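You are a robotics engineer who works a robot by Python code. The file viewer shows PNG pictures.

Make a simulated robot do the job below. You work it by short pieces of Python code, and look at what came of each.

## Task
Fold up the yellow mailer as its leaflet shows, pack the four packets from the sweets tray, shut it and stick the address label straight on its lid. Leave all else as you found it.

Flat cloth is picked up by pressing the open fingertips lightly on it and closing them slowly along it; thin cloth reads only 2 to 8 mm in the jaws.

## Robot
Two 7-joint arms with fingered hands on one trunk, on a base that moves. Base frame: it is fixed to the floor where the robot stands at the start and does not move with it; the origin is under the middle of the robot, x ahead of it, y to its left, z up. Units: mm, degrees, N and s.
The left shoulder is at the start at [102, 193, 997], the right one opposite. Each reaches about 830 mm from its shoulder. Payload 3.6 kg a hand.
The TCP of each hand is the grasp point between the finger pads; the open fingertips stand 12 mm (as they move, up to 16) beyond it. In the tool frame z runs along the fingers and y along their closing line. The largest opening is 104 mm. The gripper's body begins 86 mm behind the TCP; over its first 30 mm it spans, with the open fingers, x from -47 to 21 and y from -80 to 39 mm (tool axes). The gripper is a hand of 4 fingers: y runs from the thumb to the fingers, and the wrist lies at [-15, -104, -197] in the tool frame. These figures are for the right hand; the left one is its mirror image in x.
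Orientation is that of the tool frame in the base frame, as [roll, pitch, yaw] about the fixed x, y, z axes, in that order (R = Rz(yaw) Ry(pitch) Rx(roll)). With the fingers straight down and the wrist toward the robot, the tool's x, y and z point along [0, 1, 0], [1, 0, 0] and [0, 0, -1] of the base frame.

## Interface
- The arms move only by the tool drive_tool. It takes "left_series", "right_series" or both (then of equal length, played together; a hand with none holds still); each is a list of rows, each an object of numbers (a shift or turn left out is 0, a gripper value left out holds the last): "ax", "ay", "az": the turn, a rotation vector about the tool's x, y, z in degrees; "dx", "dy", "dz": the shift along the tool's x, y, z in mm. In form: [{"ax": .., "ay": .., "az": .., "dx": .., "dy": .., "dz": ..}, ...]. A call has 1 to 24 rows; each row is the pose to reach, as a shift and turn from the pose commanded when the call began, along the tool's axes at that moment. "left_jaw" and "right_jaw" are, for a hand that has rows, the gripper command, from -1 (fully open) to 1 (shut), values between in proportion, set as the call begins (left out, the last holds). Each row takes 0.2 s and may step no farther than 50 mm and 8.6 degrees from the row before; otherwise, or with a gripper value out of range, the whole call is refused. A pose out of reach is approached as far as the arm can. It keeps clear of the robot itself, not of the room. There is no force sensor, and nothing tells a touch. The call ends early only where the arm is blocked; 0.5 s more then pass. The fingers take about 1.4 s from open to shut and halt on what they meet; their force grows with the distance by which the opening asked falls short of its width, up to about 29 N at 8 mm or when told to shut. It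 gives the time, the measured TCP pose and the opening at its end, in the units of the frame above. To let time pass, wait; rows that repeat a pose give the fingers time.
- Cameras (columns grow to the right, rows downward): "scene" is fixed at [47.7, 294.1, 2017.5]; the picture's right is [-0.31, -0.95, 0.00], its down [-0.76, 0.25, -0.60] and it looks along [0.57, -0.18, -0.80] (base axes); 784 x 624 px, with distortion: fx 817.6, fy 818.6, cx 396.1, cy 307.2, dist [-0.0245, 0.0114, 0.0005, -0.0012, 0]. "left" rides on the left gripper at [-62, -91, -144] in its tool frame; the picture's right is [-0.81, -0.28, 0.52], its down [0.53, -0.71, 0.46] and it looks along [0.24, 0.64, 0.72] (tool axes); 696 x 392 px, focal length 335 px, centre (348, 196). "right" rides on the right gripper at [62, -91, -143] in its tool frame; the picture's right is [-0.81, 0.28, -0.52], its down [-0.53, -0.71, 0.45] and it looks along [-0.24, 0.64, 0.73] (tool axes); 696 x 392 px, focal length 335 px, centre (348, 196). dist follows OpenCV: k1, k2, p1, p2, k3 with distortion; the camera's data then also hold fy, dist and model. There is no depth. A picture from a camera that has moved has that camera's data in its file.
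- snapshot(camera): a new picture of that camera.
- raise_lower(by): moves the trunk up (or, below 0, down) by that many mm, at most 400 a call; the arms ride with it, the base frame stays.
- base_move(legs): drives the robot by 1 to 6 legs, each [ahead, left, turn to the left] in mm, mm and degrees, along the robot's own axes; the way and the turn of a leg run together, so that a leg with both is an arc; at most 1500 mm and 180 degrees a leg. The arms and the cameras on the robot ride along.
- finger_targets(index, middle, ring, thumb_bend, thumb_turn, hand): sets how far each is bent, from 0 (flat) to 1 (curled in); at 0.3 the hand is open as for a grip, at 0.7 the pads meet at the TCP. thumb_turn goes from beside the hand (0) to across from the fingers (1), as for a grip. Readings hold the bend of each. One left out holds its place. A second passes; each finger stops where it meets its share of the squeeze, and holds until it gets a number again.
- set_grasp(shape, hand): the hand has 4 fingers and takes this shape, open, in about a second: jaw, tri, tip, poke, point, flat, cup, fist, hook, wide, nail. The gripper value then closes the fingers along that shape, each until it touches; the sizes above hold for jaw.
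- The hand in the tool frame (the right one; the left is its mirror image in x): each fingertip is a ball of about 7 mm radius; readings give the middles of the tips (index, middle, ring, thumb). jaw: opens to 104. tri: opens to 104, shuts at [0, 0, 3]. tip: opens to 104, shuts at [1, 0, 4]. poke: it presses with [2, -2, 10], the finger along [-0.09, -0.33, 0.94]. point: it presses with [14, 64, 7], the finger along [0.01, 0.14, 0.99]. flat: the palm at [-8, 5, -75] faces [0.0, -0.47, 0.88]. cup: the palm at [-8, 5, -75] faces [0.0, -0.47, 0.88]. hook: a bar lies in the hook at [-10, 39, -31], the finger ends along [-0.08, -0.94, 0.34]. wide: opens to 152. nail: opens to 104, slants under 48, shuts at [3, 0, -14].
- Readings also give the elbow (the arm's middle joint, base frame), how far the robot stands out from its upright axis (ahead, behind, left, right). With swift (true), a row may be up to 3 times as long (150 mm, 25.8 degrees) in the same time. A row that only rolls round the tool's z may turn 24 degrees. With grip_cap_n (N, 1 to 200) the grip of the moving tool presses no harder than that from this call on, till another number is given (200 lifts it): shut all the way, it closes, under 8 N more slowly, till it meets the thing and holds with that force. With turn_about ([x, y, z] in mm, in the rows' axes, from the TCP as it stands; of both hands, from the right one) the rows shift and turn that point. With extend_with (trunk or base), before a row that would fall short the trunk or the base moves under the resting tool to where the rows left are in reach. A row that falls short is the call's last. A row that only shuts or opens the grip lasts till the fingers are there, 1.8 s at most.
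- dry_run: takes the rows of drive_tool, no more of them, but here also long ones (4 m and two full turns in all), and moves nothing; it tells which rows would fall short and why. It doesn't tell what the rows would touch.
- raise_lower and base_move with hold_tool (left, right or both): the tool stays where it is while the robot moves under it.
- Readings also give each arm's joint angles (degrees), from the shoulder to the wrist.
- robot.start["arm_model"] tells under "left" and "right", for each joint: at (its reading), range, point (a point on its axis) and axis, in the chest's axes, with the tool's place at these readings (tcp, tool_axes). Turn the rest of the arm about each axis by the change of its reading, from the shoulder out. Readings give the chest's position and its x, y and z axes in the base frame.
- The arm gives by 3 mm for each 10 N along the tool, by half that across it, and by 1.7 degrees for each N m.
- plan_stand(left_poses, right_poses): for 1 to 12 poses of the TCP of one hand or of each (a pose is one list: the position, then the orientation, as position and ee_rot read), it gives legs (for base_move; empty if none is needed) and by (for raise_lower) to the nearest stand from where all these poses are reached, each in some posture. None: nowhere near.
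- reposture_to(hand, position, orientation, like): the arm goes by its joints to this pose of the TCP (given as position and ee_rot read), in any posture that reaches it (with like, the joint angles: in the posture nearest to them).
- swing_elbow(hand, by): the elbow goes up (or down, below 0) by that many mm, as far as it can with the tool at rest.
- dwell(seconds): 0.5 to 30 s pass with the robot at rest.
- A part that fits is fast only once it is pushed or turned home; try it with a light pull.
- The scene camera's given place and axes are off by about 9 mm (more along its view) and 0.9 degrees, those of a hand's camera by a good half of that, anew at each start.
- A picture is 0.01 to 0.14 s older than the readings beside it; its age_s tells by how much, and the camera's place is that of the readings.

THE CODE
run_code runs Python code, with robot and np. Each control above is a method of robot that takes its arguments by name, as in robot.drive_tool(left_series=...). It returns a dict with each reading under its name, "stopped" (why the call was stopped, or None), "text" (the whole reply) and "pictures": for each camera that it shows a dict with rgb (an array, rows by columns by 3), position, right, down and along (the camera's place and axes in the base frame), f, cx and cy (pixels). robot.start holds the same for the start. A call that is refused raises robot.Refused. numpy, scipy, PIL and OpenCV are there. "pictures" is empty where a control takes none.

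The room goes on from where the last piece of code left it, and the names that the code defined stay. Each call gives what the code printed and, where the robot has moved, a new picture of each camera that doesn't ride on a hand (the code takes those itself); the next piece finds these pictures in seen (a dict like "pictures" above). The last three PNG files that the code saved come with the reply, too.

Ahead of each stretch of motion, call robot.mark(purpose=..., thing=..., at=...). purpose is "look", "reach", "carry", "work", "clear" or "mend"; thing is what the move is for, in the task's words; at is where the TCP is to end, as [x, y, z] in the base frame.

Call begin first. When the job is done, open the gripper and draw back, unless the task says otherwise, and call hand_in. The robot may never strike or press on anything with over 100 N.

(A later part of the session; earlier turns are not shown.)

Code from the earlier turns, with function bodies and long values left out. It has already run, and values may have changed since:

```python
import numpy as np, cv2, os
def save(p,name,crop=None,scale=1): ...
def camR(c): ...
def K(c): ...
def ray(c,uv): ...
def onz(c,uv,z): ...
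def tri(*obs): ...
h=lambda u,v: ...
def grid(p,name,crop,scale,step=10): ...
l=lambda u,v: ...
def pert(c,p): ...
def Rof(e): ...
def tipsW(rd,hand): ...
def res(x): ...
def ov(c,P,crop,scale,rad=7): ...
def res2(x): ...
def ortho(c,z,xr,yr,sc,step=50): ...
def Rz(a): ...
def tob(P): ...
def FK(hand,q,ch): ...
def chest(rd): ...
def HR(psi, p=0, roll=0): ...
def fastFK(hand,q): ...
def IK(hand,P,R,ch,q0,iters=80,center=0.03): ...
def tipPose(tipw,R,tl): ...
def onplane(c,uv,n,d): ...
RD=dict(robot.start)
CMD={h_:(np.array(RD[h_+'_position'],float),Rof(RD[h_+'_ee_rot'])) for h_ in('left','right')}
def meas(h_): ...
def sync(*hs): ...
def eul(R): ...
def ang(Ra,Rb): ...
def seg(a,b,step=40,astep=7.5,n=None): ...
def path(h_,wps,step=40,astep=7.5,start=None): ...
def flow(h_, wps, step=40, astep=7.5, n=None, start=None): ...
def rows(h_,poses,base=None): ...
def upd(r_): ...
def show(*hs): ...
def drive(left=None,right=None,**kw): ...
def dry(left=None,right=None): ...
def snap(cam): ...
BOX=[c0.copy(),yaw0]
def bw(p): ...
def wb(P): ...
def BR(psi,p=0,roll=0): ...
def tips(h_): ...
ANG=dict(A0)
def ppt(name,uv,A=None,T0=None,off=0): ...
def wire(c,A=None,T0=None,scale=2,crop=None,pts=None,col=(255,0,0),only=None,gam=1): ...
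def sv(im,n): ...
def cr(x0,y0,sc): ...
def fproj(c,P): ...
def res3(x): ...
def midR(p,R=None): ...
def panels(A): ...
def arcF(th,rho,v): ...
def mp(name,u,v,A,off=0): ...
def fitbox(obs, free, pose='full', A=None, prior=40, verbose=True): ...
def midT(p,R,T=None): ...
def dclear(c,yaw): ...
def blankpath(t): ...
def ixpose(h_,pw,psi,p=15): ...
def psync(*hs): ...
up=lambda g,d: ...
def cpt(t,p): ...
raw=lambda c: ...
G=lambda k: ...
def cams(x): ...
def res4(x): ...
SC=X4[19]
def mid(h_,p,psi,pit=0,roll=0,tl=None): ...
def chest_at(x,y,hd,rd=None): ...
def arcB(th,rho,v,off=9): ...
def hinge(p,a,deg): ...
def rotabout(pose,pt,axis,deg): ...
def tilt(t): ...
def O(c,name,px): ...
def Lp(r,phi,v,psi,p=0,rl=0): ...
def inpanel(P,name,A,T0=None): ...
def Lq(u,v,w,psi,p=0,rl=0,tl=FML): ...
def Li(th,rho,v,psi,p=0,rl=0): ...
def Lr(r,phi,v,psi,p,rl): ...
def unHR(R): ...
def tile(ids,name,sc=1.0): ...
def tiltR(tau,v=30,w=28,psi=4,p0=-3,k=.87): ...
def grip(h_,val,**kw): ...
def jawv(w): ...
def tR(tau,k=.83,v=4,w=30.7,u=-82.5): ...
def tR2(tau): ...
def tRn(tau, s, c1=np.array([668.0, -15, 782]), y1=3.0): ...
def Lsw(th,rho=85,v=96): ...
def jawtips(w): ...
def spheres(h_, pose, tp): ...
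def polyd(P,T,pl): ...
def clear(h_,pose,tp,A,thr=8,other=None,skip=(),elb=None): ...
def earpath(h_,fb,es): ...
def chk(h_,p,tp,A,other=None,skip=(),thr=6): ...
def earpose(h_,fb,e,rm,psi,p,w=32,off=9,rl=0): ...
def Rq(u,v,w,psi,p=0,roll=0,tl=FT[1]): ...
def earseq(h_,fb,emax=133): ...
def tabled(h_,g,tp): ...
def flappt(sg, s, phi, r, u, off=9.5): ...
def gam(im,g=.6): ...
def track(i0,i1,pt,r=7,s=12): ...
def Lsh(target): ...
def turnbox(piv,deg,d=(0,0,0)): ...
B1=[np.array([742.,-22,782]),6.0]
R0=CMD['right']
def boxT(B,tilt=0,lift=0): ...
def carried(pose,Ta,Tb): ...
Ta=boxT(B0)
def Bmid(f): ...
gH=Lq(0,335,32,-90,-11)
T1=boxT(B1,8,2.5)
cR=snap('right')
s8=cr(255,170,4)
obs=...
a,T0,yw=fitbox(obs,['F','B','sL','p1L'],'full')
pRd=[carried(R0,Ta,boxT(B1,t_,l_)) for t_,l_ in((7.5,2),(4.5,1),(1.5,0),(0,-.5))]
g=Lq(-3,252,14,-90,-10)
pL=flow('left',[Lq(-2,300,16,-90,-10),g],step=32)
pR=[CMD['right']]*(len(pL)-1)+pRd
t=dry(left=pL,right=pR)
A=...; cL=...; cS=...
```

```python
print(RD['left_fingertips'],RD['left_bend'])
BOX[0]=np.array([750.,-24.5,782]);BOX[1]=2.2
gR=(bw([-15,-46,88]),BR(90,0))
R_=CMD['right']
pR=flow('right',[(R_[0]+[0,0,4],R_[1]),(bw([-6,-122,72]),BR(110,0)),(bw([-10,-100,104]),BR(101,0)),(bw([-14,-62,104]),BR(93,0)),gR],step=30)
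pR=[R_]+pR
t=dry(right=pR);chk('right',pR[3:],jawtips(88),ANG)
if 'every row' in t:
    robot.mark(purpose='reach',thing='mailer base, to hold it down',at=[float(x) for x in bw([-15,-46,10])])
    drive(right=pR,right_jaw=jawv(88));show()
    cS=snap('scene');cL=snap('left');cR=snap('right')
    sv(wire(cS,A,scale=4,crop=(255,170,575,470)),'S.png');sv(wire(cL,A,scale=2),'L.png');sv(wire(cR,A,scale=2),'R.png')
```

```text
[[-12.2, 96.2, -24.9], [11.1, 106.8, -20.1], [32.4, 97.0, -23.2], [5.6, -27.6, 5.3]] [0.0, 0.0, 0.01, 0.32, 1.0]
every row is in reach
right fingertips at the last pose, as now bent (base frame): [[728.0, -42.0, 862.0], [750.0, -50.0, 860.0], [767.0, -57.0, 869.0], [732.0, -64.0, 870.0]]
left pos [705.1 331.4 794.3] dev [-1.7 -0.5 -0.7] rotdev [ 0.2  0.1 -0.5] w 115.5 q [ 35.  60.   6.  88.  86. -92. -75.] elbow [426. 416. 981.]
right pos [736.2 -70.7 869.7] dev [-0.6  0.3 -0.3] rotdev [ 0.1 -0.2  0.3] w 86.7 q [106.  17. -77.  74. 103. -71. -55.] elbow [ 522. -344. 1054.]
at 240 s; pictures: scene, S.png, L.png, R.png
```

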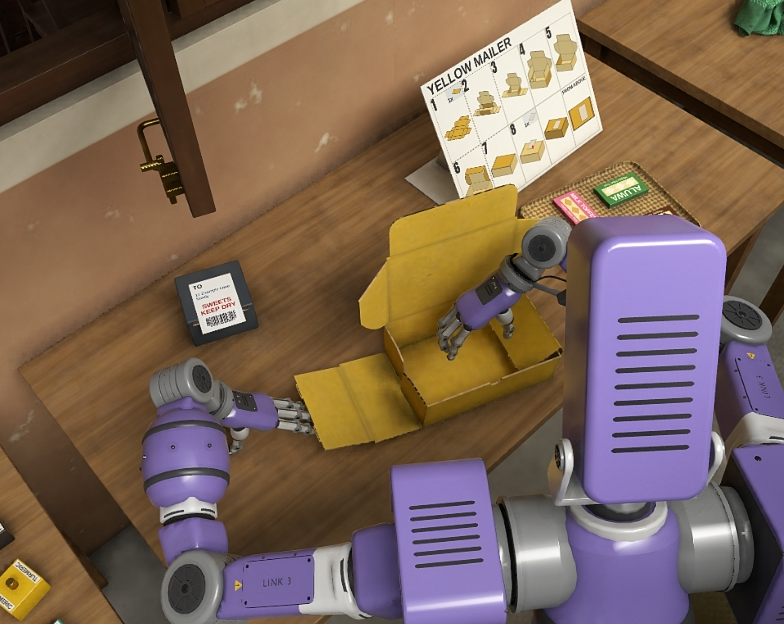

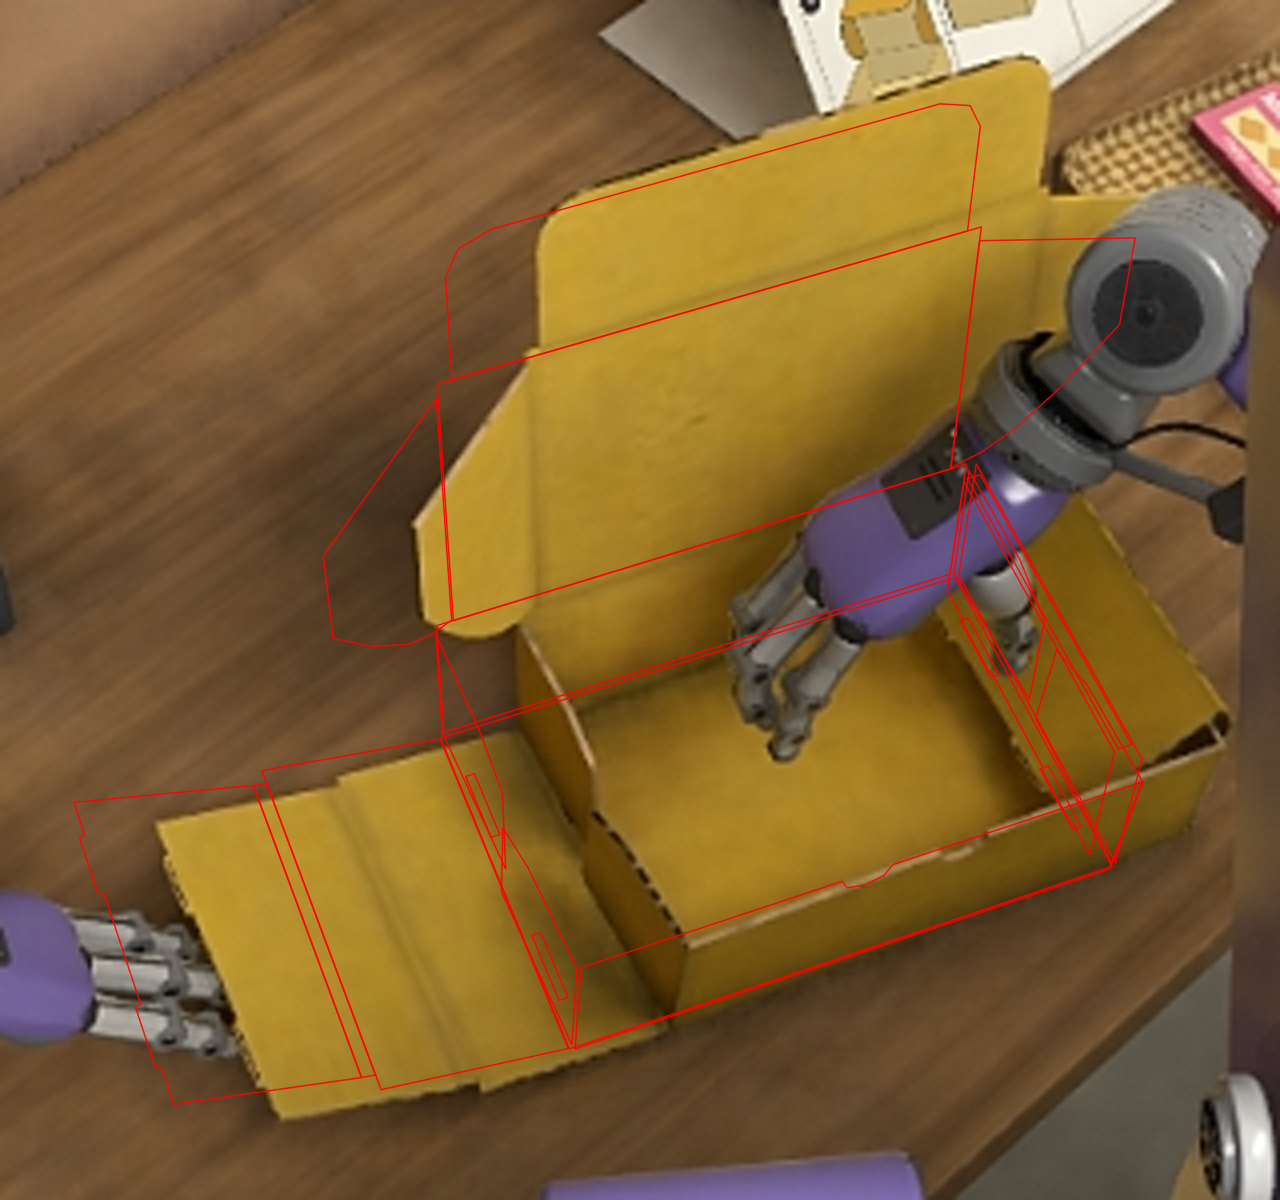

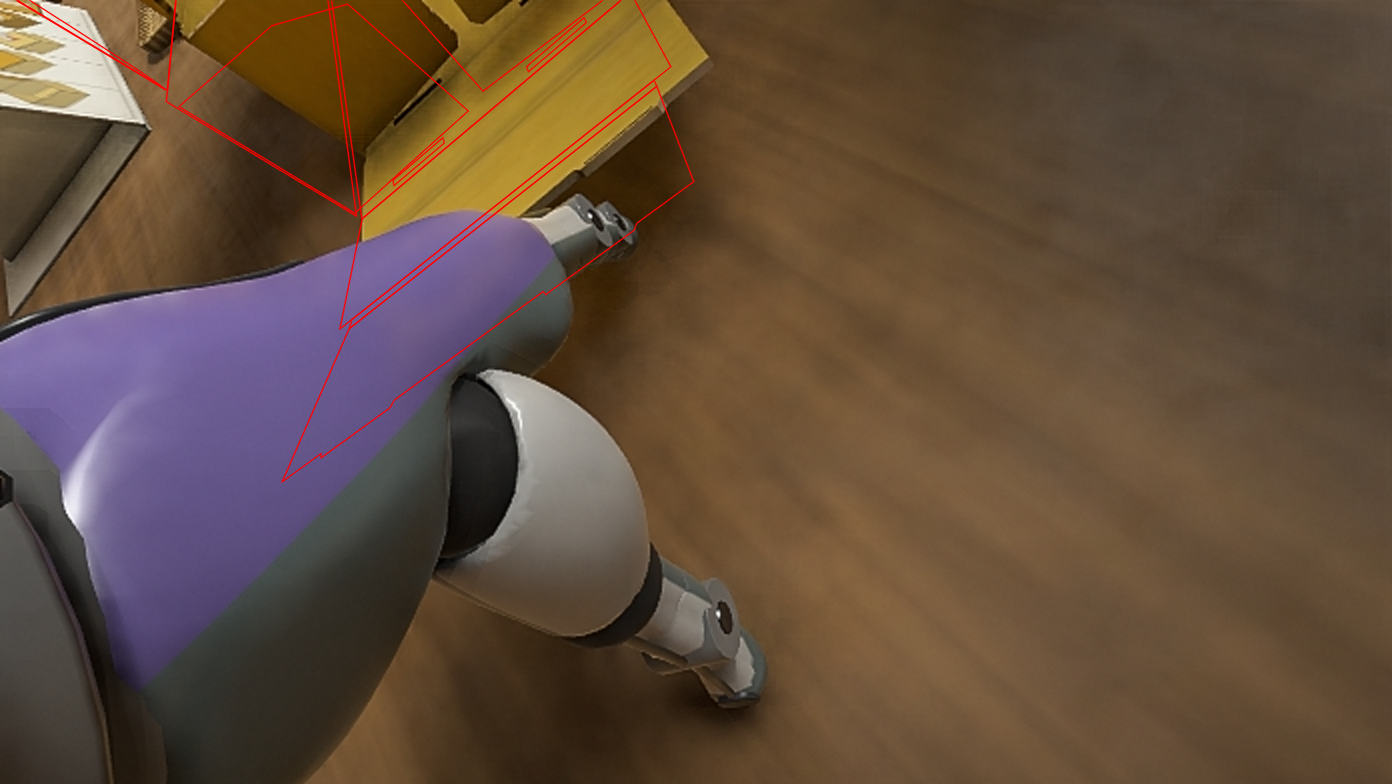

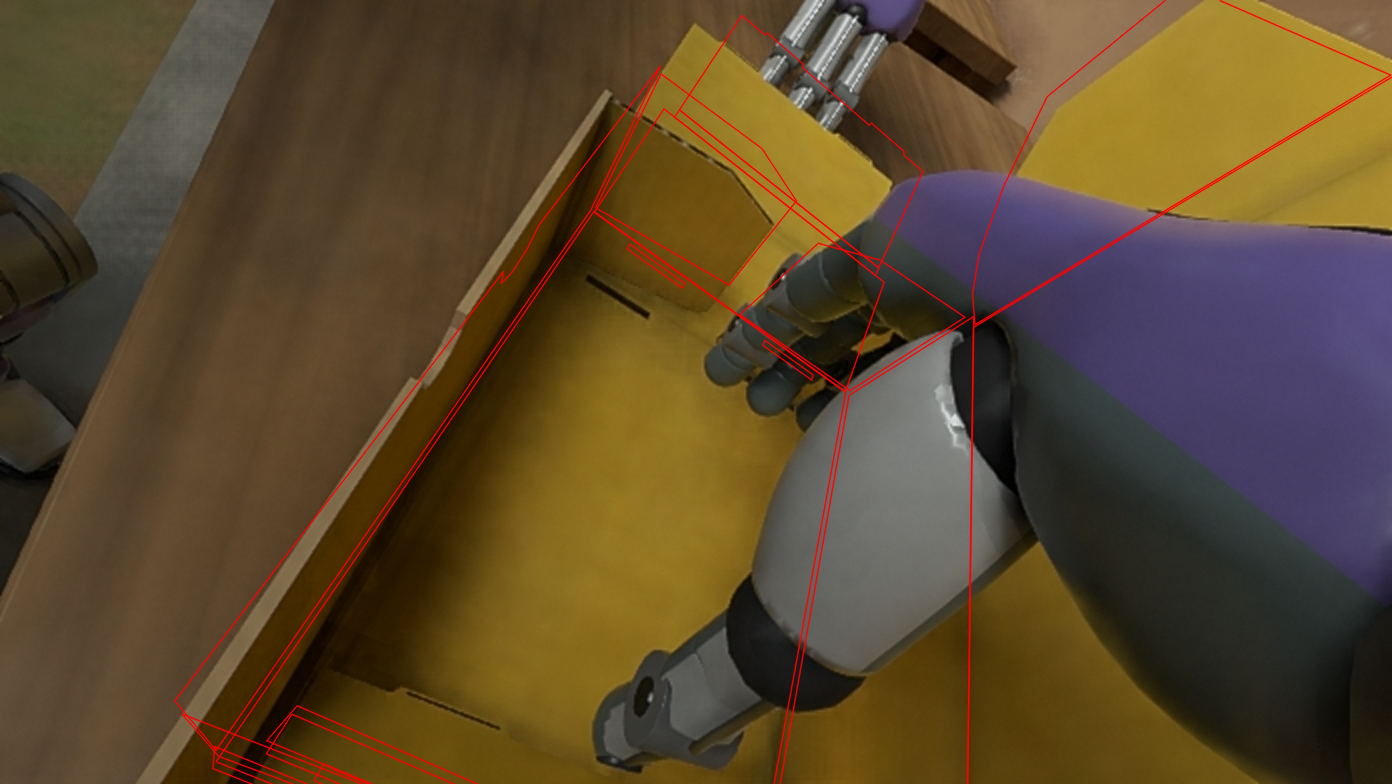

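```python
s8=cr(255,170,4)
BOX[0]=bw([0,-35,0]);ANG.update(p1R=65,p2R=70,sL=5,p1L=2,p2L=2)
obs=[(cS,'fL',(-77.5,293.5),s8(281,1118)),(cS,'fL',(77.5,293.5),s8(157,824)),(cS,'sL',(81,206.5),s8(339,778)),(cS,'sL',(-81,206.5),s8(482,1091)),(cS,'base',(-81.3,-124),s8(1193,826)),(cS,'F',(-162,-122),s8(1224,738)),(cS,'F',(-162,122),s8(690,948)),(cS,'base',(81.3,123),s8(520,729)),(cS,'base',(-81.3,123),s8(670,1028)),(cS,'F',(-162,-11),s8(986,834)),
 (cS,'lid',(315.5,114.5),s8(527,353)),(cS,'lid',(315.5,-114.5),s8(1048,188)),(cS,'wL',(283.5,186),s8(416,524)),
 (cL,'fL',(-77.5,293.5),h(711,60)),(cL,'base',(42.2,118.2),h(418,102)),(cL,'base',(81.3,123),h(366,150)),
 (cR,'F',(-162,122),h(609,92)),(cR,'base',(-42.2,118.2),h(618,297)),(cR,'F',(-162,11),h(460,313)),(cR,'F',(-162,-11),h(415,380)),(cR,'fL',(-77.5,293.5),h(696,25)),(cR,'fR',(-42,-295),h(453,710)),(cS,'fR',(-56,-296),s8(1040,792))]
a,T0,yw=fitbox(obs,['F','B','sL','p1L','p2R'],'full')
sv(wire(cS,a,T0,scale=4,crop=(255,170,575,470)),'S.png');sv(wire(cR,a,T0,scale=2),'R.png')
print((tips('left')-T0[0])@T0[1],mp('fR',0,-296,a),mp('fL',0,293.5,a))
```

```text
pos [749.2 -61.7 782.7] roll,pitch [1.1 1.4] yaw 5.05 {'F': (84.1, 0.4), 'B': (88.6, 0.4), 'sL': (6.0, 1.6), 'p1L': (10.1, 2.9), 'p2R': (69.6, 0.5)}
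res [0.8 2.3 0.7 1.1 0.8 1.8 1.5 0.3 0.3 1.6 0.7 0.5 0.9 0.8 1.6 6.2 1.2 2.5 0.7 0.4 1.9 0.7 1.4]
[[-24.5 297.   12.8]
 [ -0.8 279.2  13.3]
 [ 20.1 294.1  12. ]
 [ -0.5 424.7   4. ]] [  0.  -58.8  29.3] [  0.  292.6  35.9]
at 240 s; pictures: S.png, R.png
```

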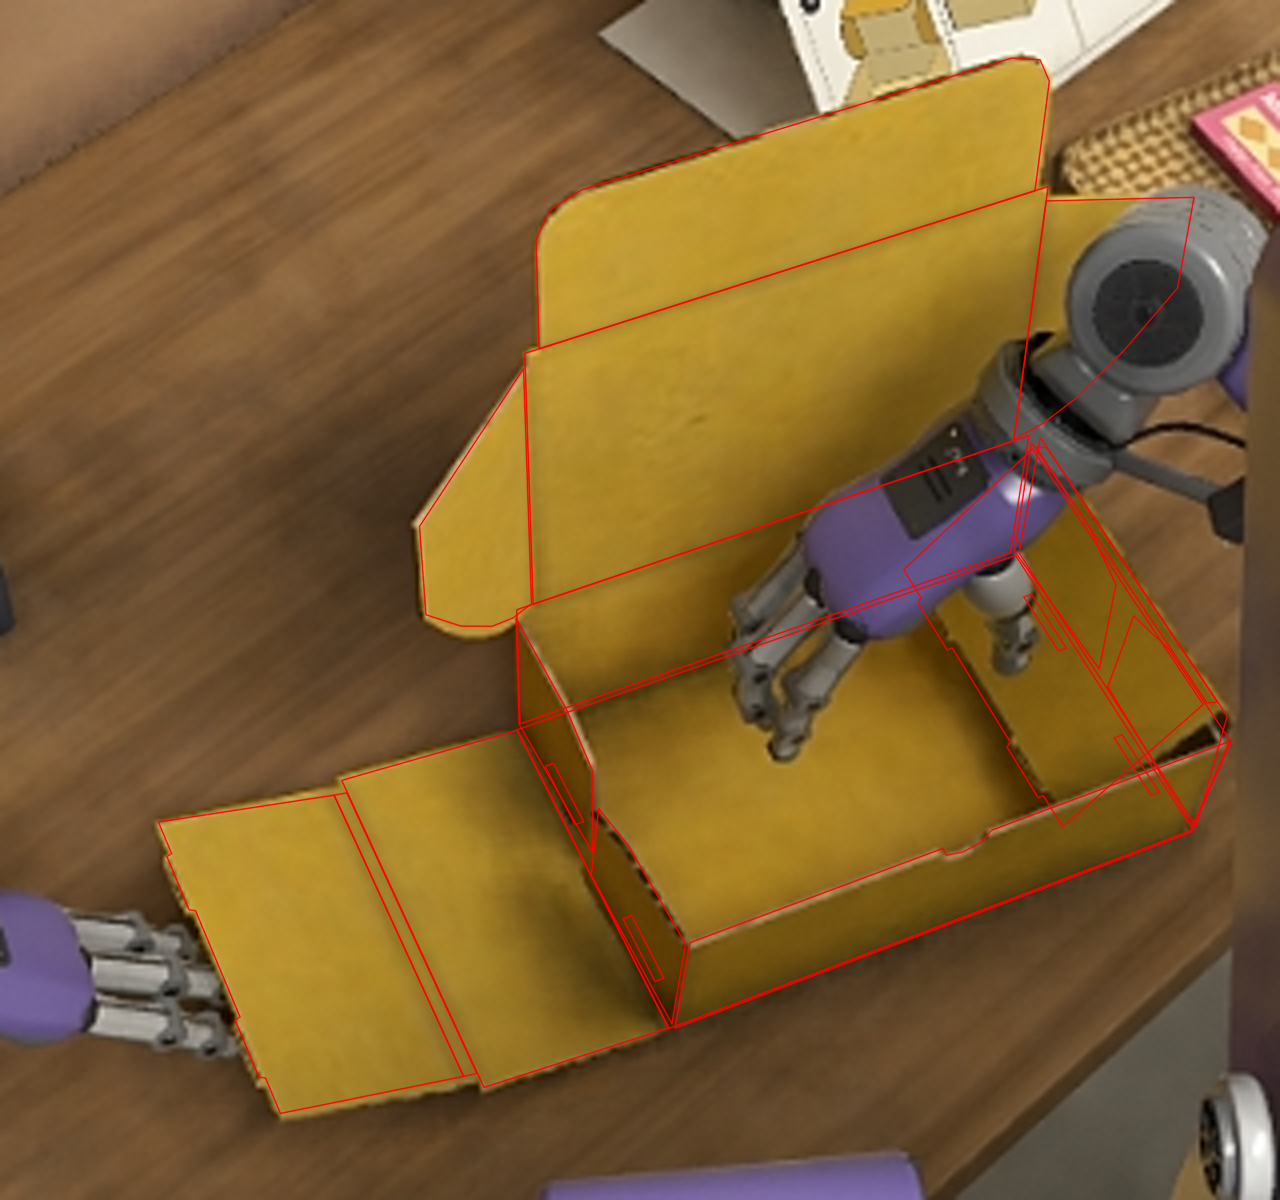

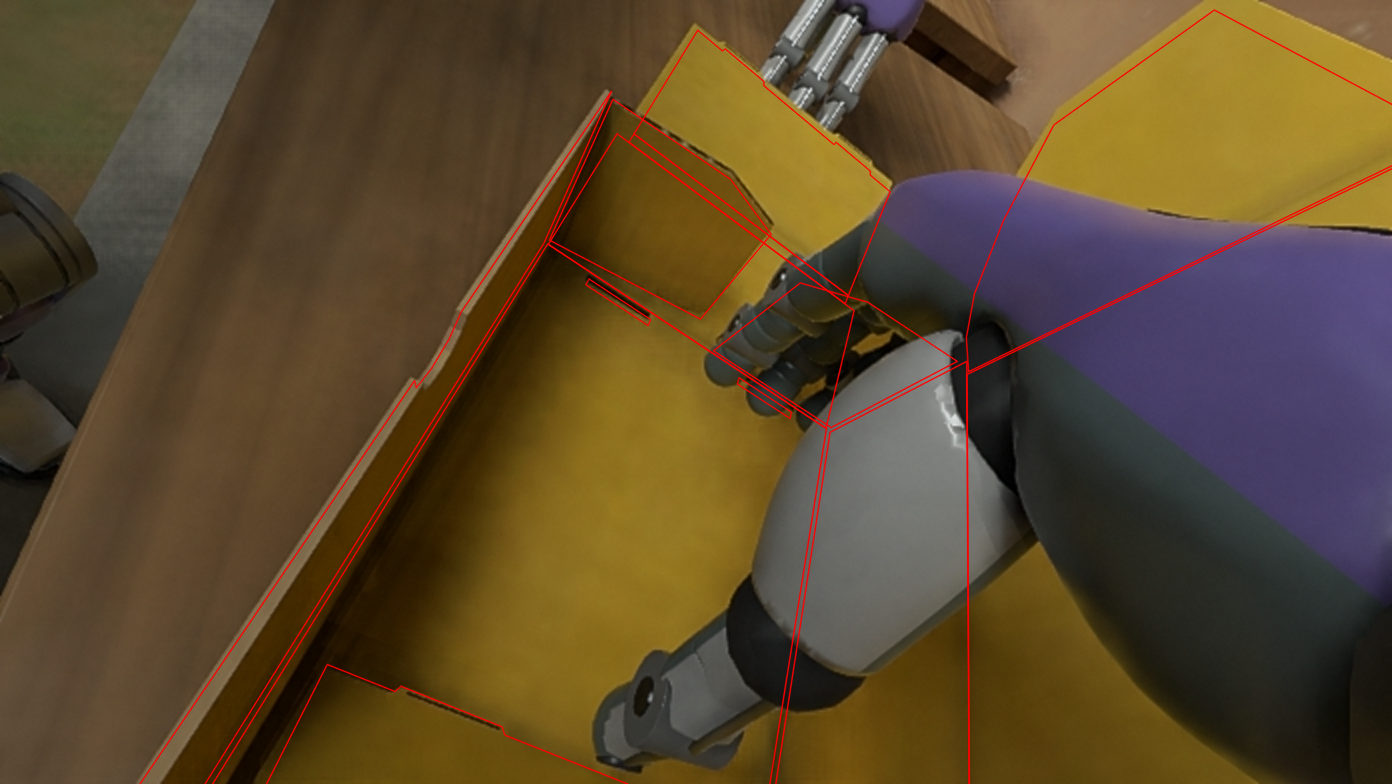

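```python
BOX[0]=np.array([749.2,-61.7,782]);BOX[1]=5.05
ANG.update(F=84.5,B=89,sL=7,p1L=8,p2L=5,p1R=65,p2R=70,eFL=88,eBL=92)
TM=np.array([-11,59,4.])
ch=chest(RD)
for psi in(0,15,30):
    g=Rq(-4,-14,6.5,psi,-28,0,TM);q,e,pts=IK('right',g[0],g[1],ch,RD['right_joint angles'])
    A=dict(ANG);A.update(sL=90,p1L=50,p2L=50)
    print(psi,wb(g[0]),np.round(q),round(e,1),clear('right',g,jawtips(104),A,thr=12),wb(g[0]+g[1]@[0,-60,2]))
psi=15
gP=Rq(-8,-10,6.5,psi,-28,0,TM);gU=(gP[0]+[0,0,42],gP[1])
pR=flow('right',[(bw([-30,-10,104]),BR(60,-8)),(bw([-50,-12,104]),BR(30,-21)),gU,(gP[0]+[0,0,8],gP[1])],step=30,astep=8.2)
print(len(pR));dry(right=pR);chk('right',pR,jawtips(104),ANG)
```

```text
0 [-54.2  -3.   37.7] [110.  12. -91.  86.  72. -81.  57.] 0.0 ['base:middletip -0', 'F:thumb -1'] [-108.1   -3.    64.1]
15 [-55.4 -16.4  37.7] [109.  14. -90.  86.  73. -80.  40.] 0.0 ['base:middletip -0', 'F:thumb -6'] [-107.4  -30.3   64.1]
30 [-53.  -29.6  37.7] [108.  14. -88.  84.  75. -79.  22.] 0.0 ['base:middletip -0', 'F:thumb -6'] [-99.7 -56.5  64.1]
11
every row is in reach
right fingertips at the last pose, as now bent (base frame): [[729.0, -58.0, 800.0], [735.0, -74.0, 800.0], [743.0, -88.0, 803.0], [646.0, -95.0, 849.0]]
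 row 10 ['F:thumb 2']
at 240 s; pictures: scene
```

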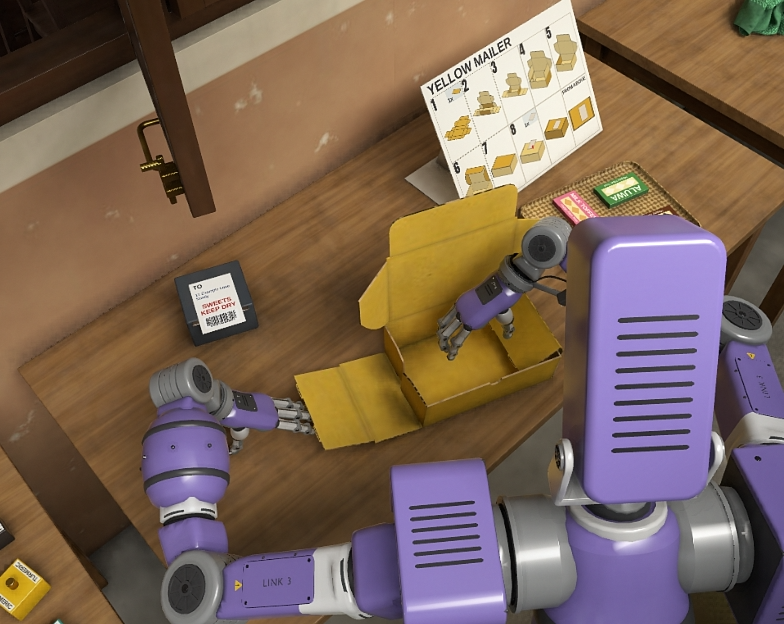

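```python
gP=Rq(-11,-10,2,15,-28,0,TM);gU=(gP[0]+[0,0,46],gP[1])
pR=flow('right',[(bw([-30,-10,104]),BR(60,-8)),(bw([-52,-12,104]),BR(30,-21)),gU,(gP[0]+[0,0,10],gP[1])],step=30,astep=8.2)+[gP]
robot.mark(purpose='reach',thing='mailer base and front wall, to hold them',at=[float(x) for x in gP[0]])
drive(right=pR,right_jaw=-1,grip_cap_n=8);show('right');print(wb(tips('right')))
cR=snap('right');cS=snap('scene')
sv(wire(cS,ANG,scale=4,crop=(255,170,575,470)),'S.png');sv(wire(cR,ANG,scale=2),'R.png')
```

```text
right pos [689.8 -78.1 819.5] dev [1.6 1.4 4.3] rotdev [ 0.2 -1.   0.7] w 101.7 q [112.  14. -94.  88.  75. -76.  42.] elbow [ 531. -331. 1081.]
[[ -13.9    7.9    8.3]
 [ -10.4   -8.8    9.4]
 [  -2.9  -23.6   10.8]
 [-113.2  -25.5   62.8]]
at 243 s; pictures: scene, S.png, R.png
```

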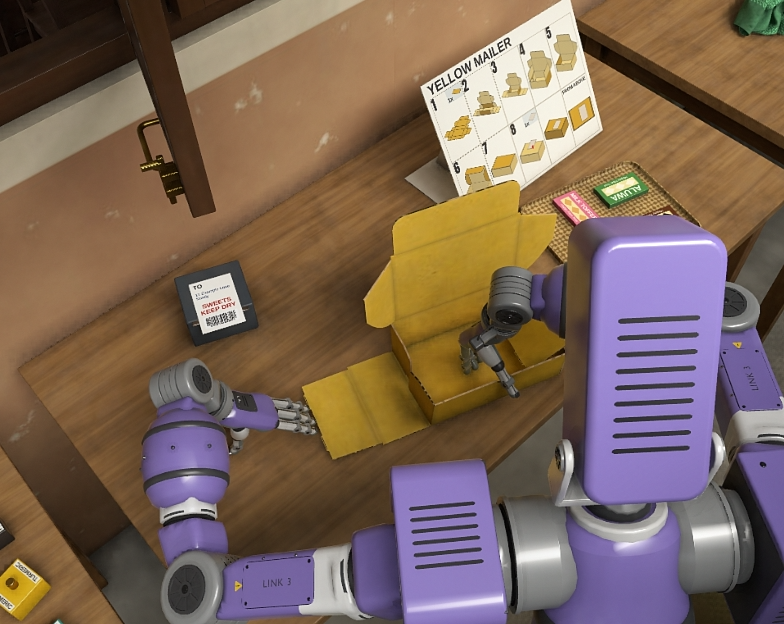

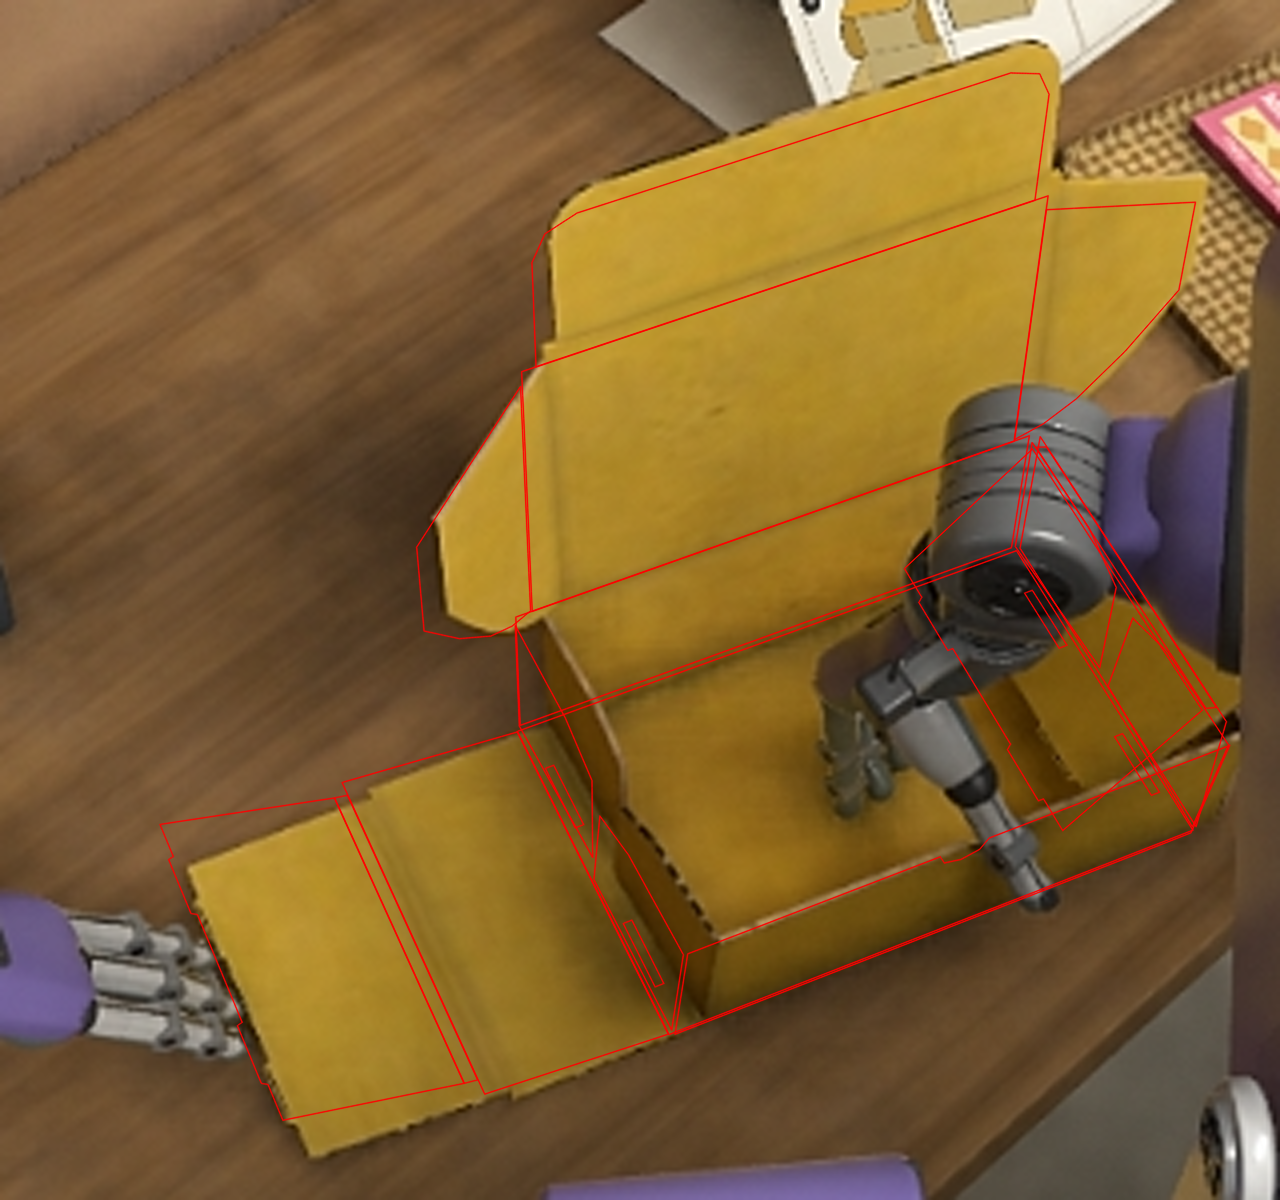

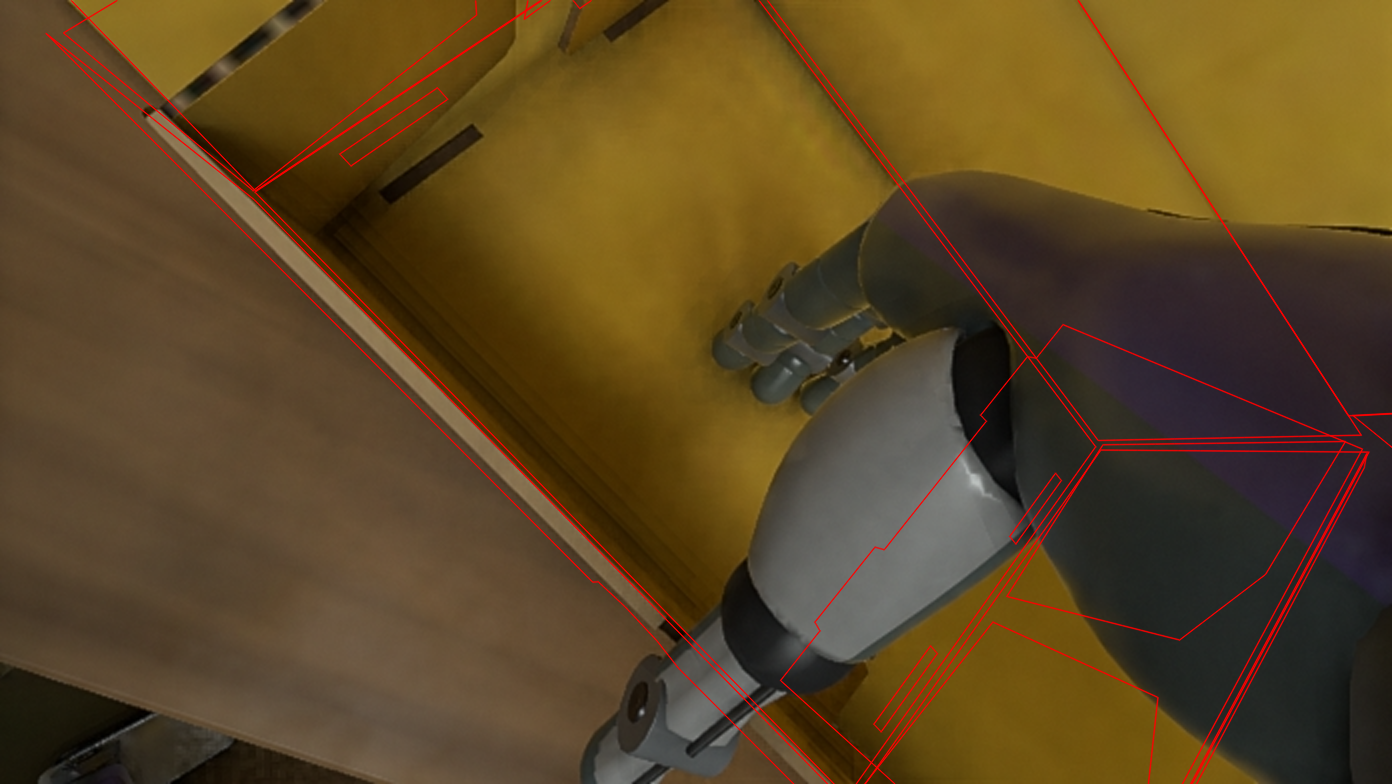

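```python
cL=snap('left')
BOX[0]=bw([0,-15,0])
obs=[(cS,'fL',(-75,293.5),s8(311,1158)),(cS,'fL',(75,293.5),s8(187,867)),(cS,'sL',(81,206.5),s8(369,789)),(cS,'sL',(-81,206.5),s8(514,1098)),(cS,'F',(-162,122),s8(719,939)),(cS,'base',(81.3,123),s8(547,718)),(cS,'base',(-81.3,123),s8(702,1018)),
 (cS,'lid',(315.5,114.5),s8(542,347)),(cS,'lid',(315.5,-114.5),s8(1058,171)),(cS,'wL',(283.5,186),s8(434,518)),
 (cR,'F',(-162,122),h(152,114)),(cR,'base',(-42.2,118.2),h(431,163)),(cR,'F',(-162,11),h(664,626))]
a,T0,yw=fitbox(obs,['F','B','sL','p1L'],'flat')
sv(wire(cL,a,T0,scale=2),'L.png');save(gam(cL['rgb'],.6),'L2.png',crop=(150,0,400,160),scale=5)
print((tips('left')-T0[0])@T0[1],mp('fL',0,293.5,a),RD['left_fingertips'])
```

```text
pos [752.7 -75.5 781.5] roll,pitch [ 0. -0.] yaw 5.71 {'F': (85.5, 0.6), 'B': (86.8, 0.4), 'sL': (-2.2, 2.0), 'p1L': (0.1, 3.8)}
res [0.8 0.3 0.4 1.  0.8 0.6 0.4 0.6 1.3 1.7 1.7 2.6 1. ]
[[-23.1 311.3  20.4]
 [  0.2 304.3  11.4]
 [ 21.8 308.6  19.7]
 [  2.3 438.9  13.5]] [  0.  296.7   0.8] [[-12.2, 96.2, -24.9], [11.3, 103.8, -17.1], [32.8, 97.3, -24.5], [8.5, -29.0, 4.6]]
at 243 s; pictures: L.png, L2.png
```

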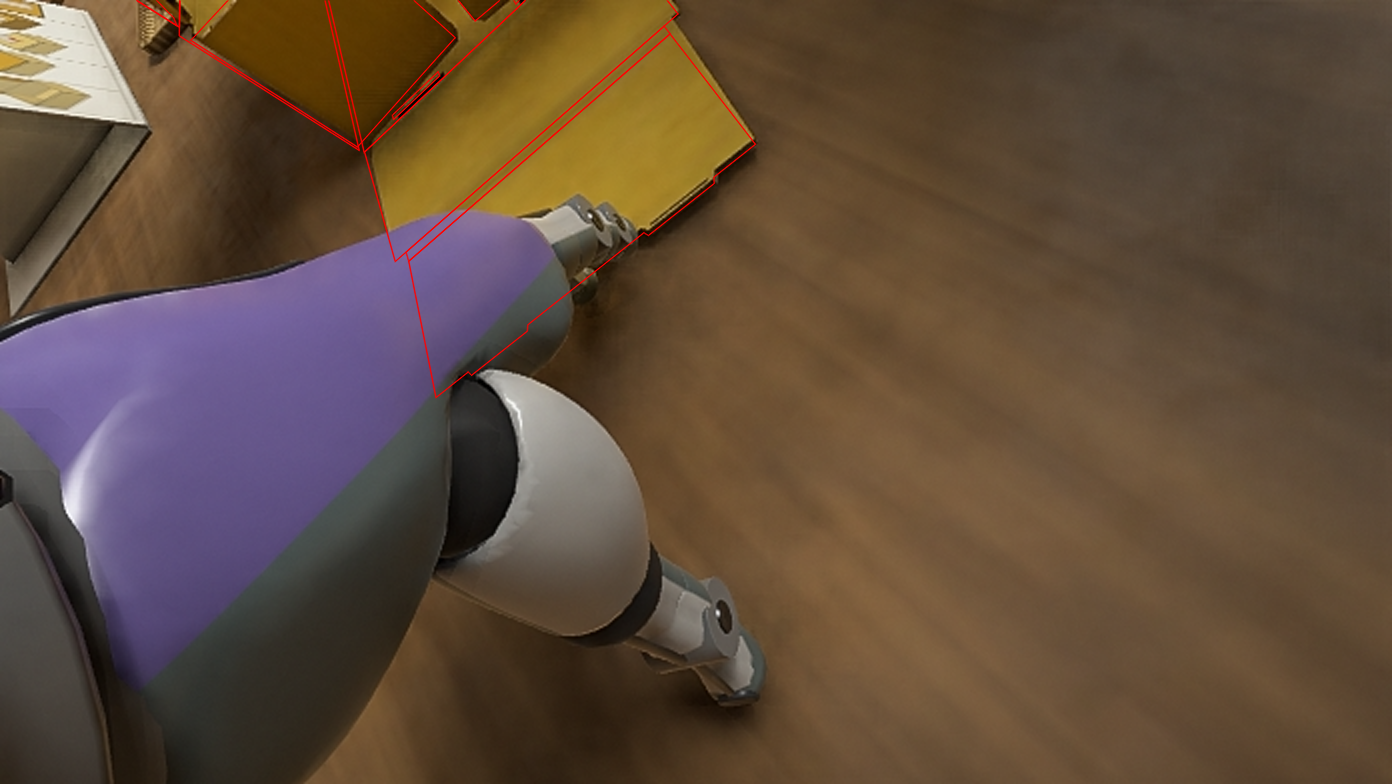

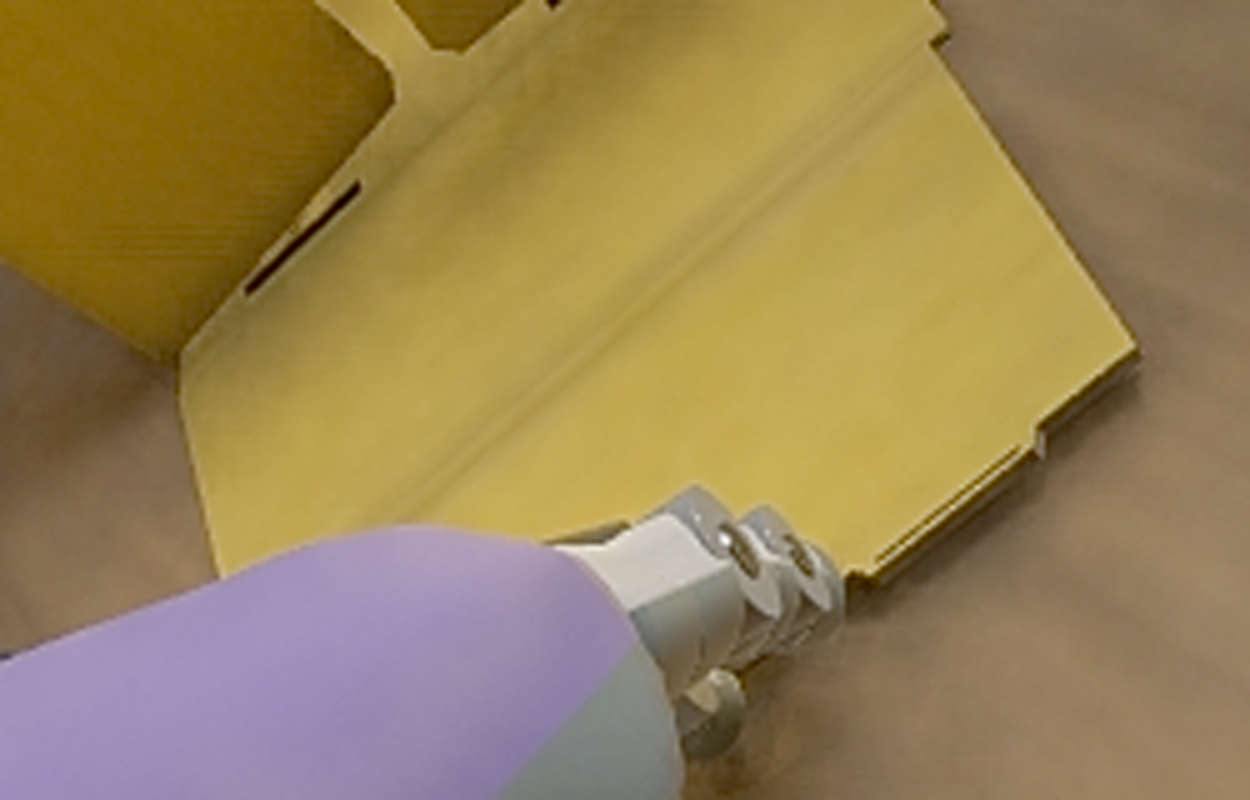

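```python
BOX[0]=np.array([752.7,-75.5,782]);BOX[1]=5.71
ANG.update(F=85.5,B=87,sL=0,p1L=0,p2L=0)
robot.mark(purpose='work',thing='mailer front wall',at=[float(x) for x in CMD['right'][0]])
upd(robot.finger_targets(hand='right',thumb_bend=.62))
show('right');print(wb(tips('right')),RD['right_fingertips'])
cR=snap('right');cS=snap('scene')
A=dict(ANG);A['F']=90
sv(wire(cS,A,scale=4,crop=(255,170,575,470)),'S.png');sv(wire(cR,A,scale=2),'R.png')
```

```text
right pos [689.7 -77.  818.5] dev [1.5 2.5 3.3] rotdev [ 0.2 -1.1  0.6] w 102.4 q [112.  14. -94.  88.  75. -76.  42.] elbow [ 530. -332. 1080.]
[[ -15.8   23.2    7.4]
 [ -13.5    7.3    8.9]
 [  -5.2   -8.5    9.9]
 [-115.1   -8.    60.9]] [[5.8, 57.9, 3.2], [-10.1, 55.6, 2.8], [-27.5, 58.7, 0.2], [1.0, -59.0, 2.6]]
at 244 s; pictures: scene, S.png, R.png
```

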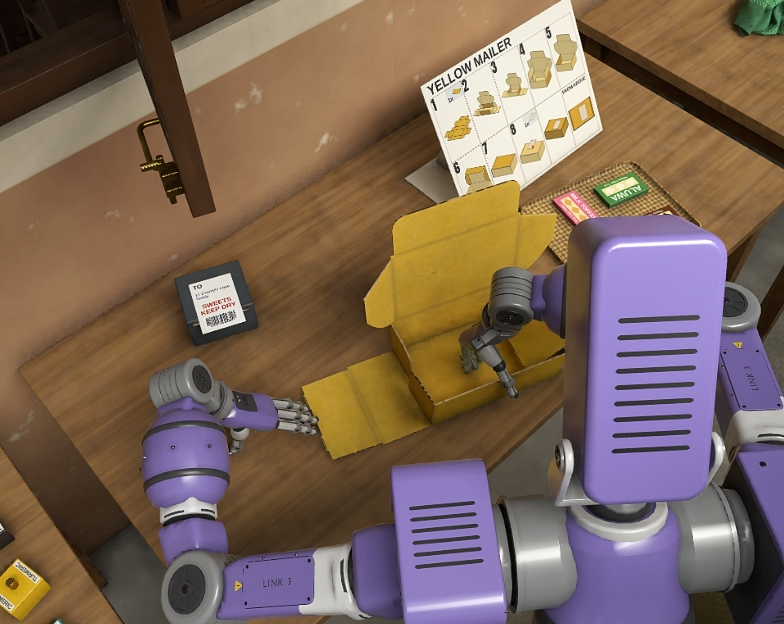

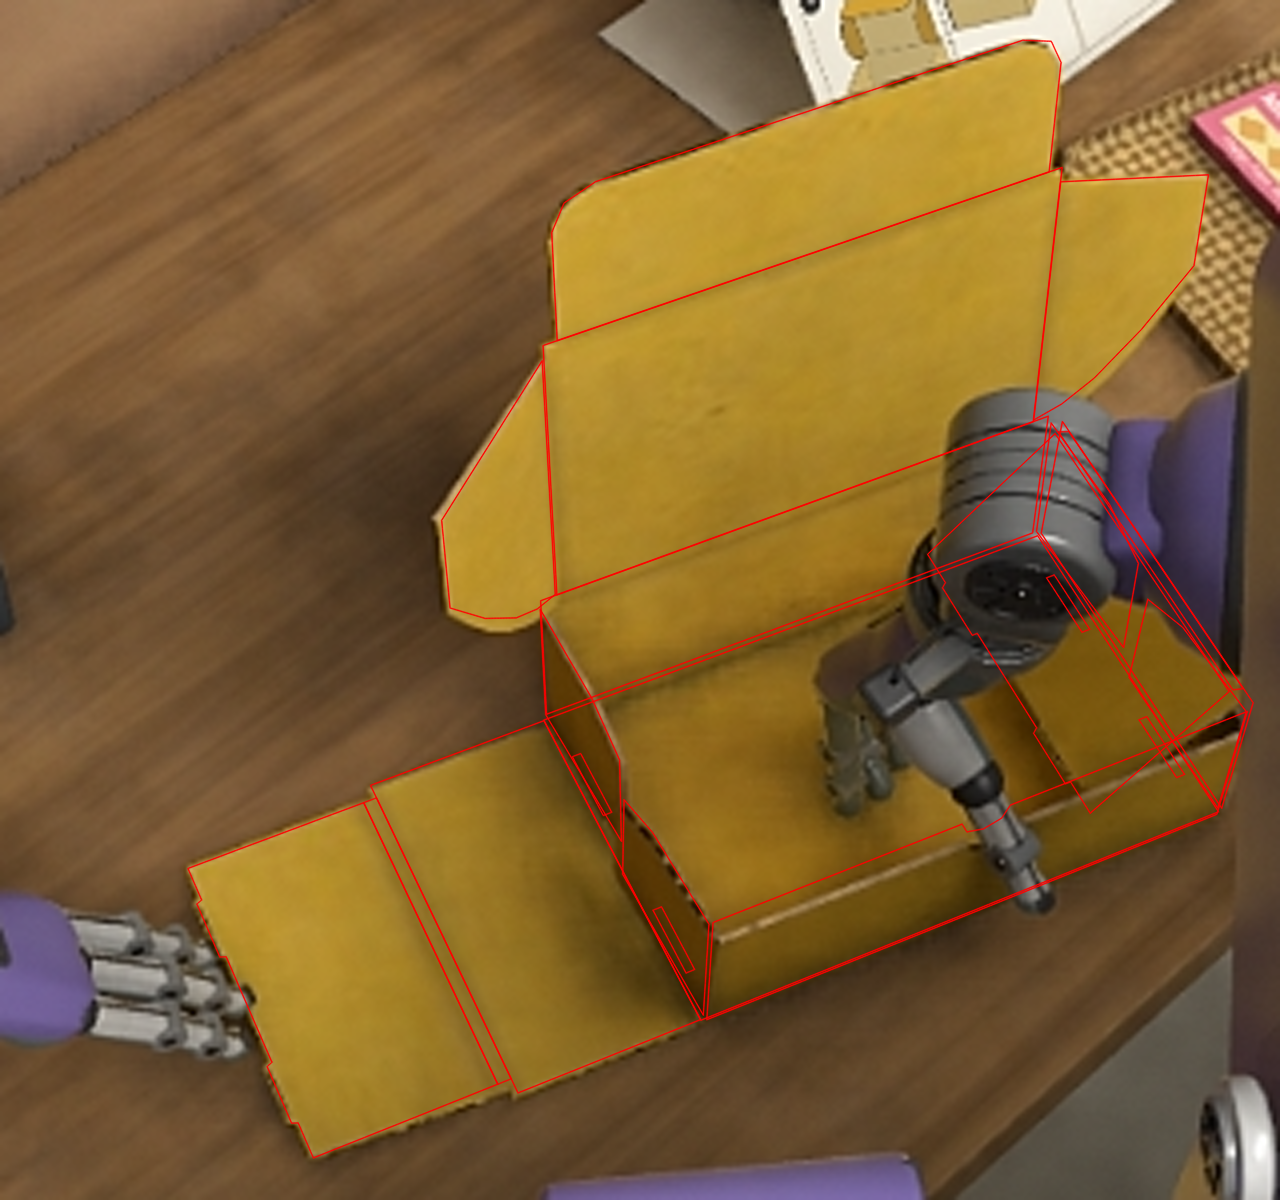

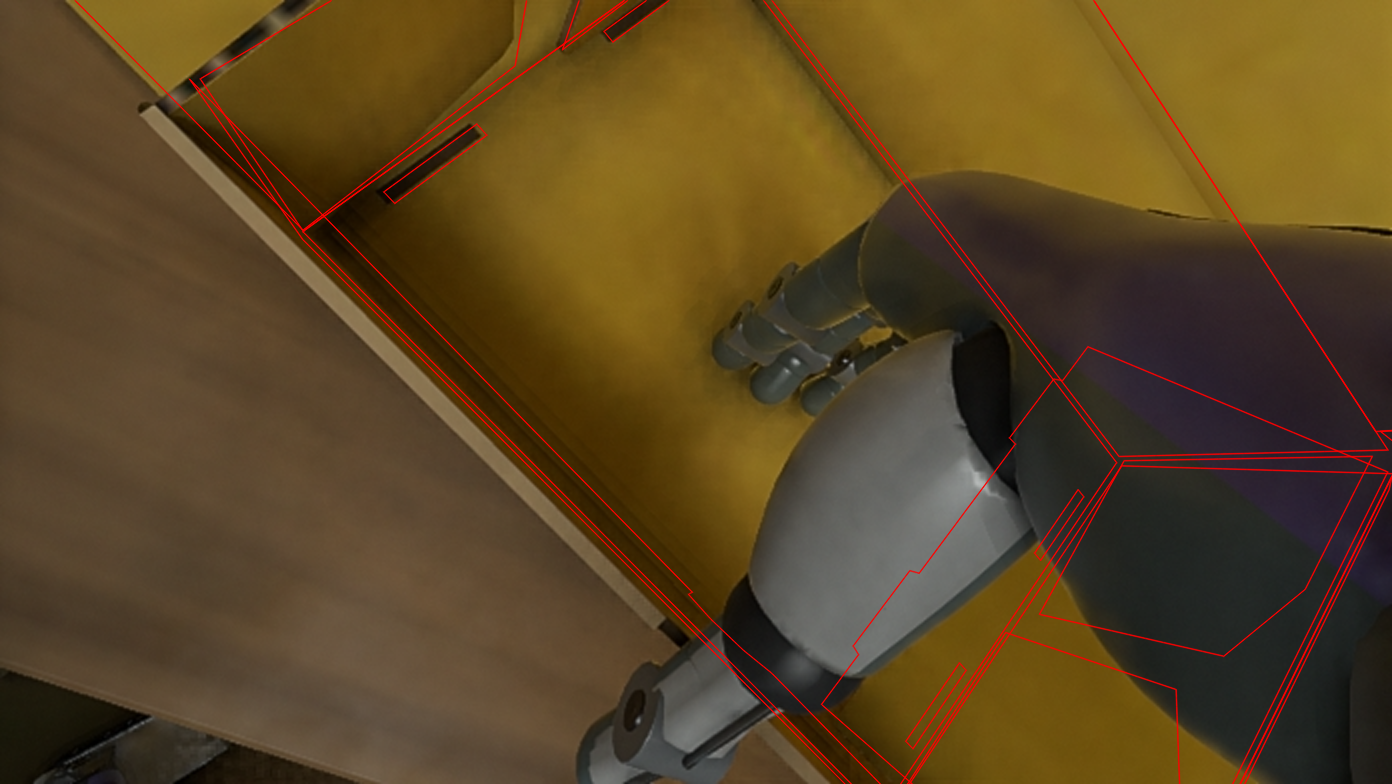

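```python
piv=tips('right')[1];ax=CMD['right'][1][:,0]
gg=[rotabout(CMD['right'],piv,ax,s_*3) for s_ in(1,-1)]
g=max(gg,key=lambda q:q[0][2]);g=(g[0]-[0,0,1.5],g[1]);print(wb(g[0]),unHR(g[1]))
gL=(bw([-15,262,128]),BR(-90,0))
pL=flow('left',[(CMD['left'][0]+[0,4,45],BR(-90,-7)),gL],step=36)
pR=seg(CMD['right'],g,n=3)
chk('left',pL,np.array(RD['left_fingertips'])*[-1,1,1],ANG,other=spheres('right',g,jawtips(104)))
drive(left=pL,right=pR,grip_cap_n=14)
show('right');print(wb(tips('right')),RD['right_fingertips'])
cR=snap('right');cS=snap('scene')
sv(wire(cS,A,scale=4,crop=(255,170,575,470)),'S.png');sv(wire(cR,A,scale=2),'R.png')
```

```text
[-63.3   2.8  34.4] (np.float64(20.0), np.float64(-31.0), np.float64(-0.0))
right pos [692.  -78.2 820.8] dev [2.6 0.9 4.4] rotdev [ 0.8 -1.5  0. ] w 98.2 q [112.  12. -94.  84.  77. -77.  40.] elbow [ 534. -323. 1082.]
[[ -15.9   20.8    8.8]
 [ -12.5    5.4    9.1]
 [  -4.4  -10.5    9.8]
 [-109.7   -5.7   63.8]] [[5.7, 56.3, 2.8], [-10.1, 55.6, 2.8], [-27.5, 58.7, 0.2], [3.5, -55.6, 2.6]]
at 245 s; pictures: scene, S.png, R.png
```

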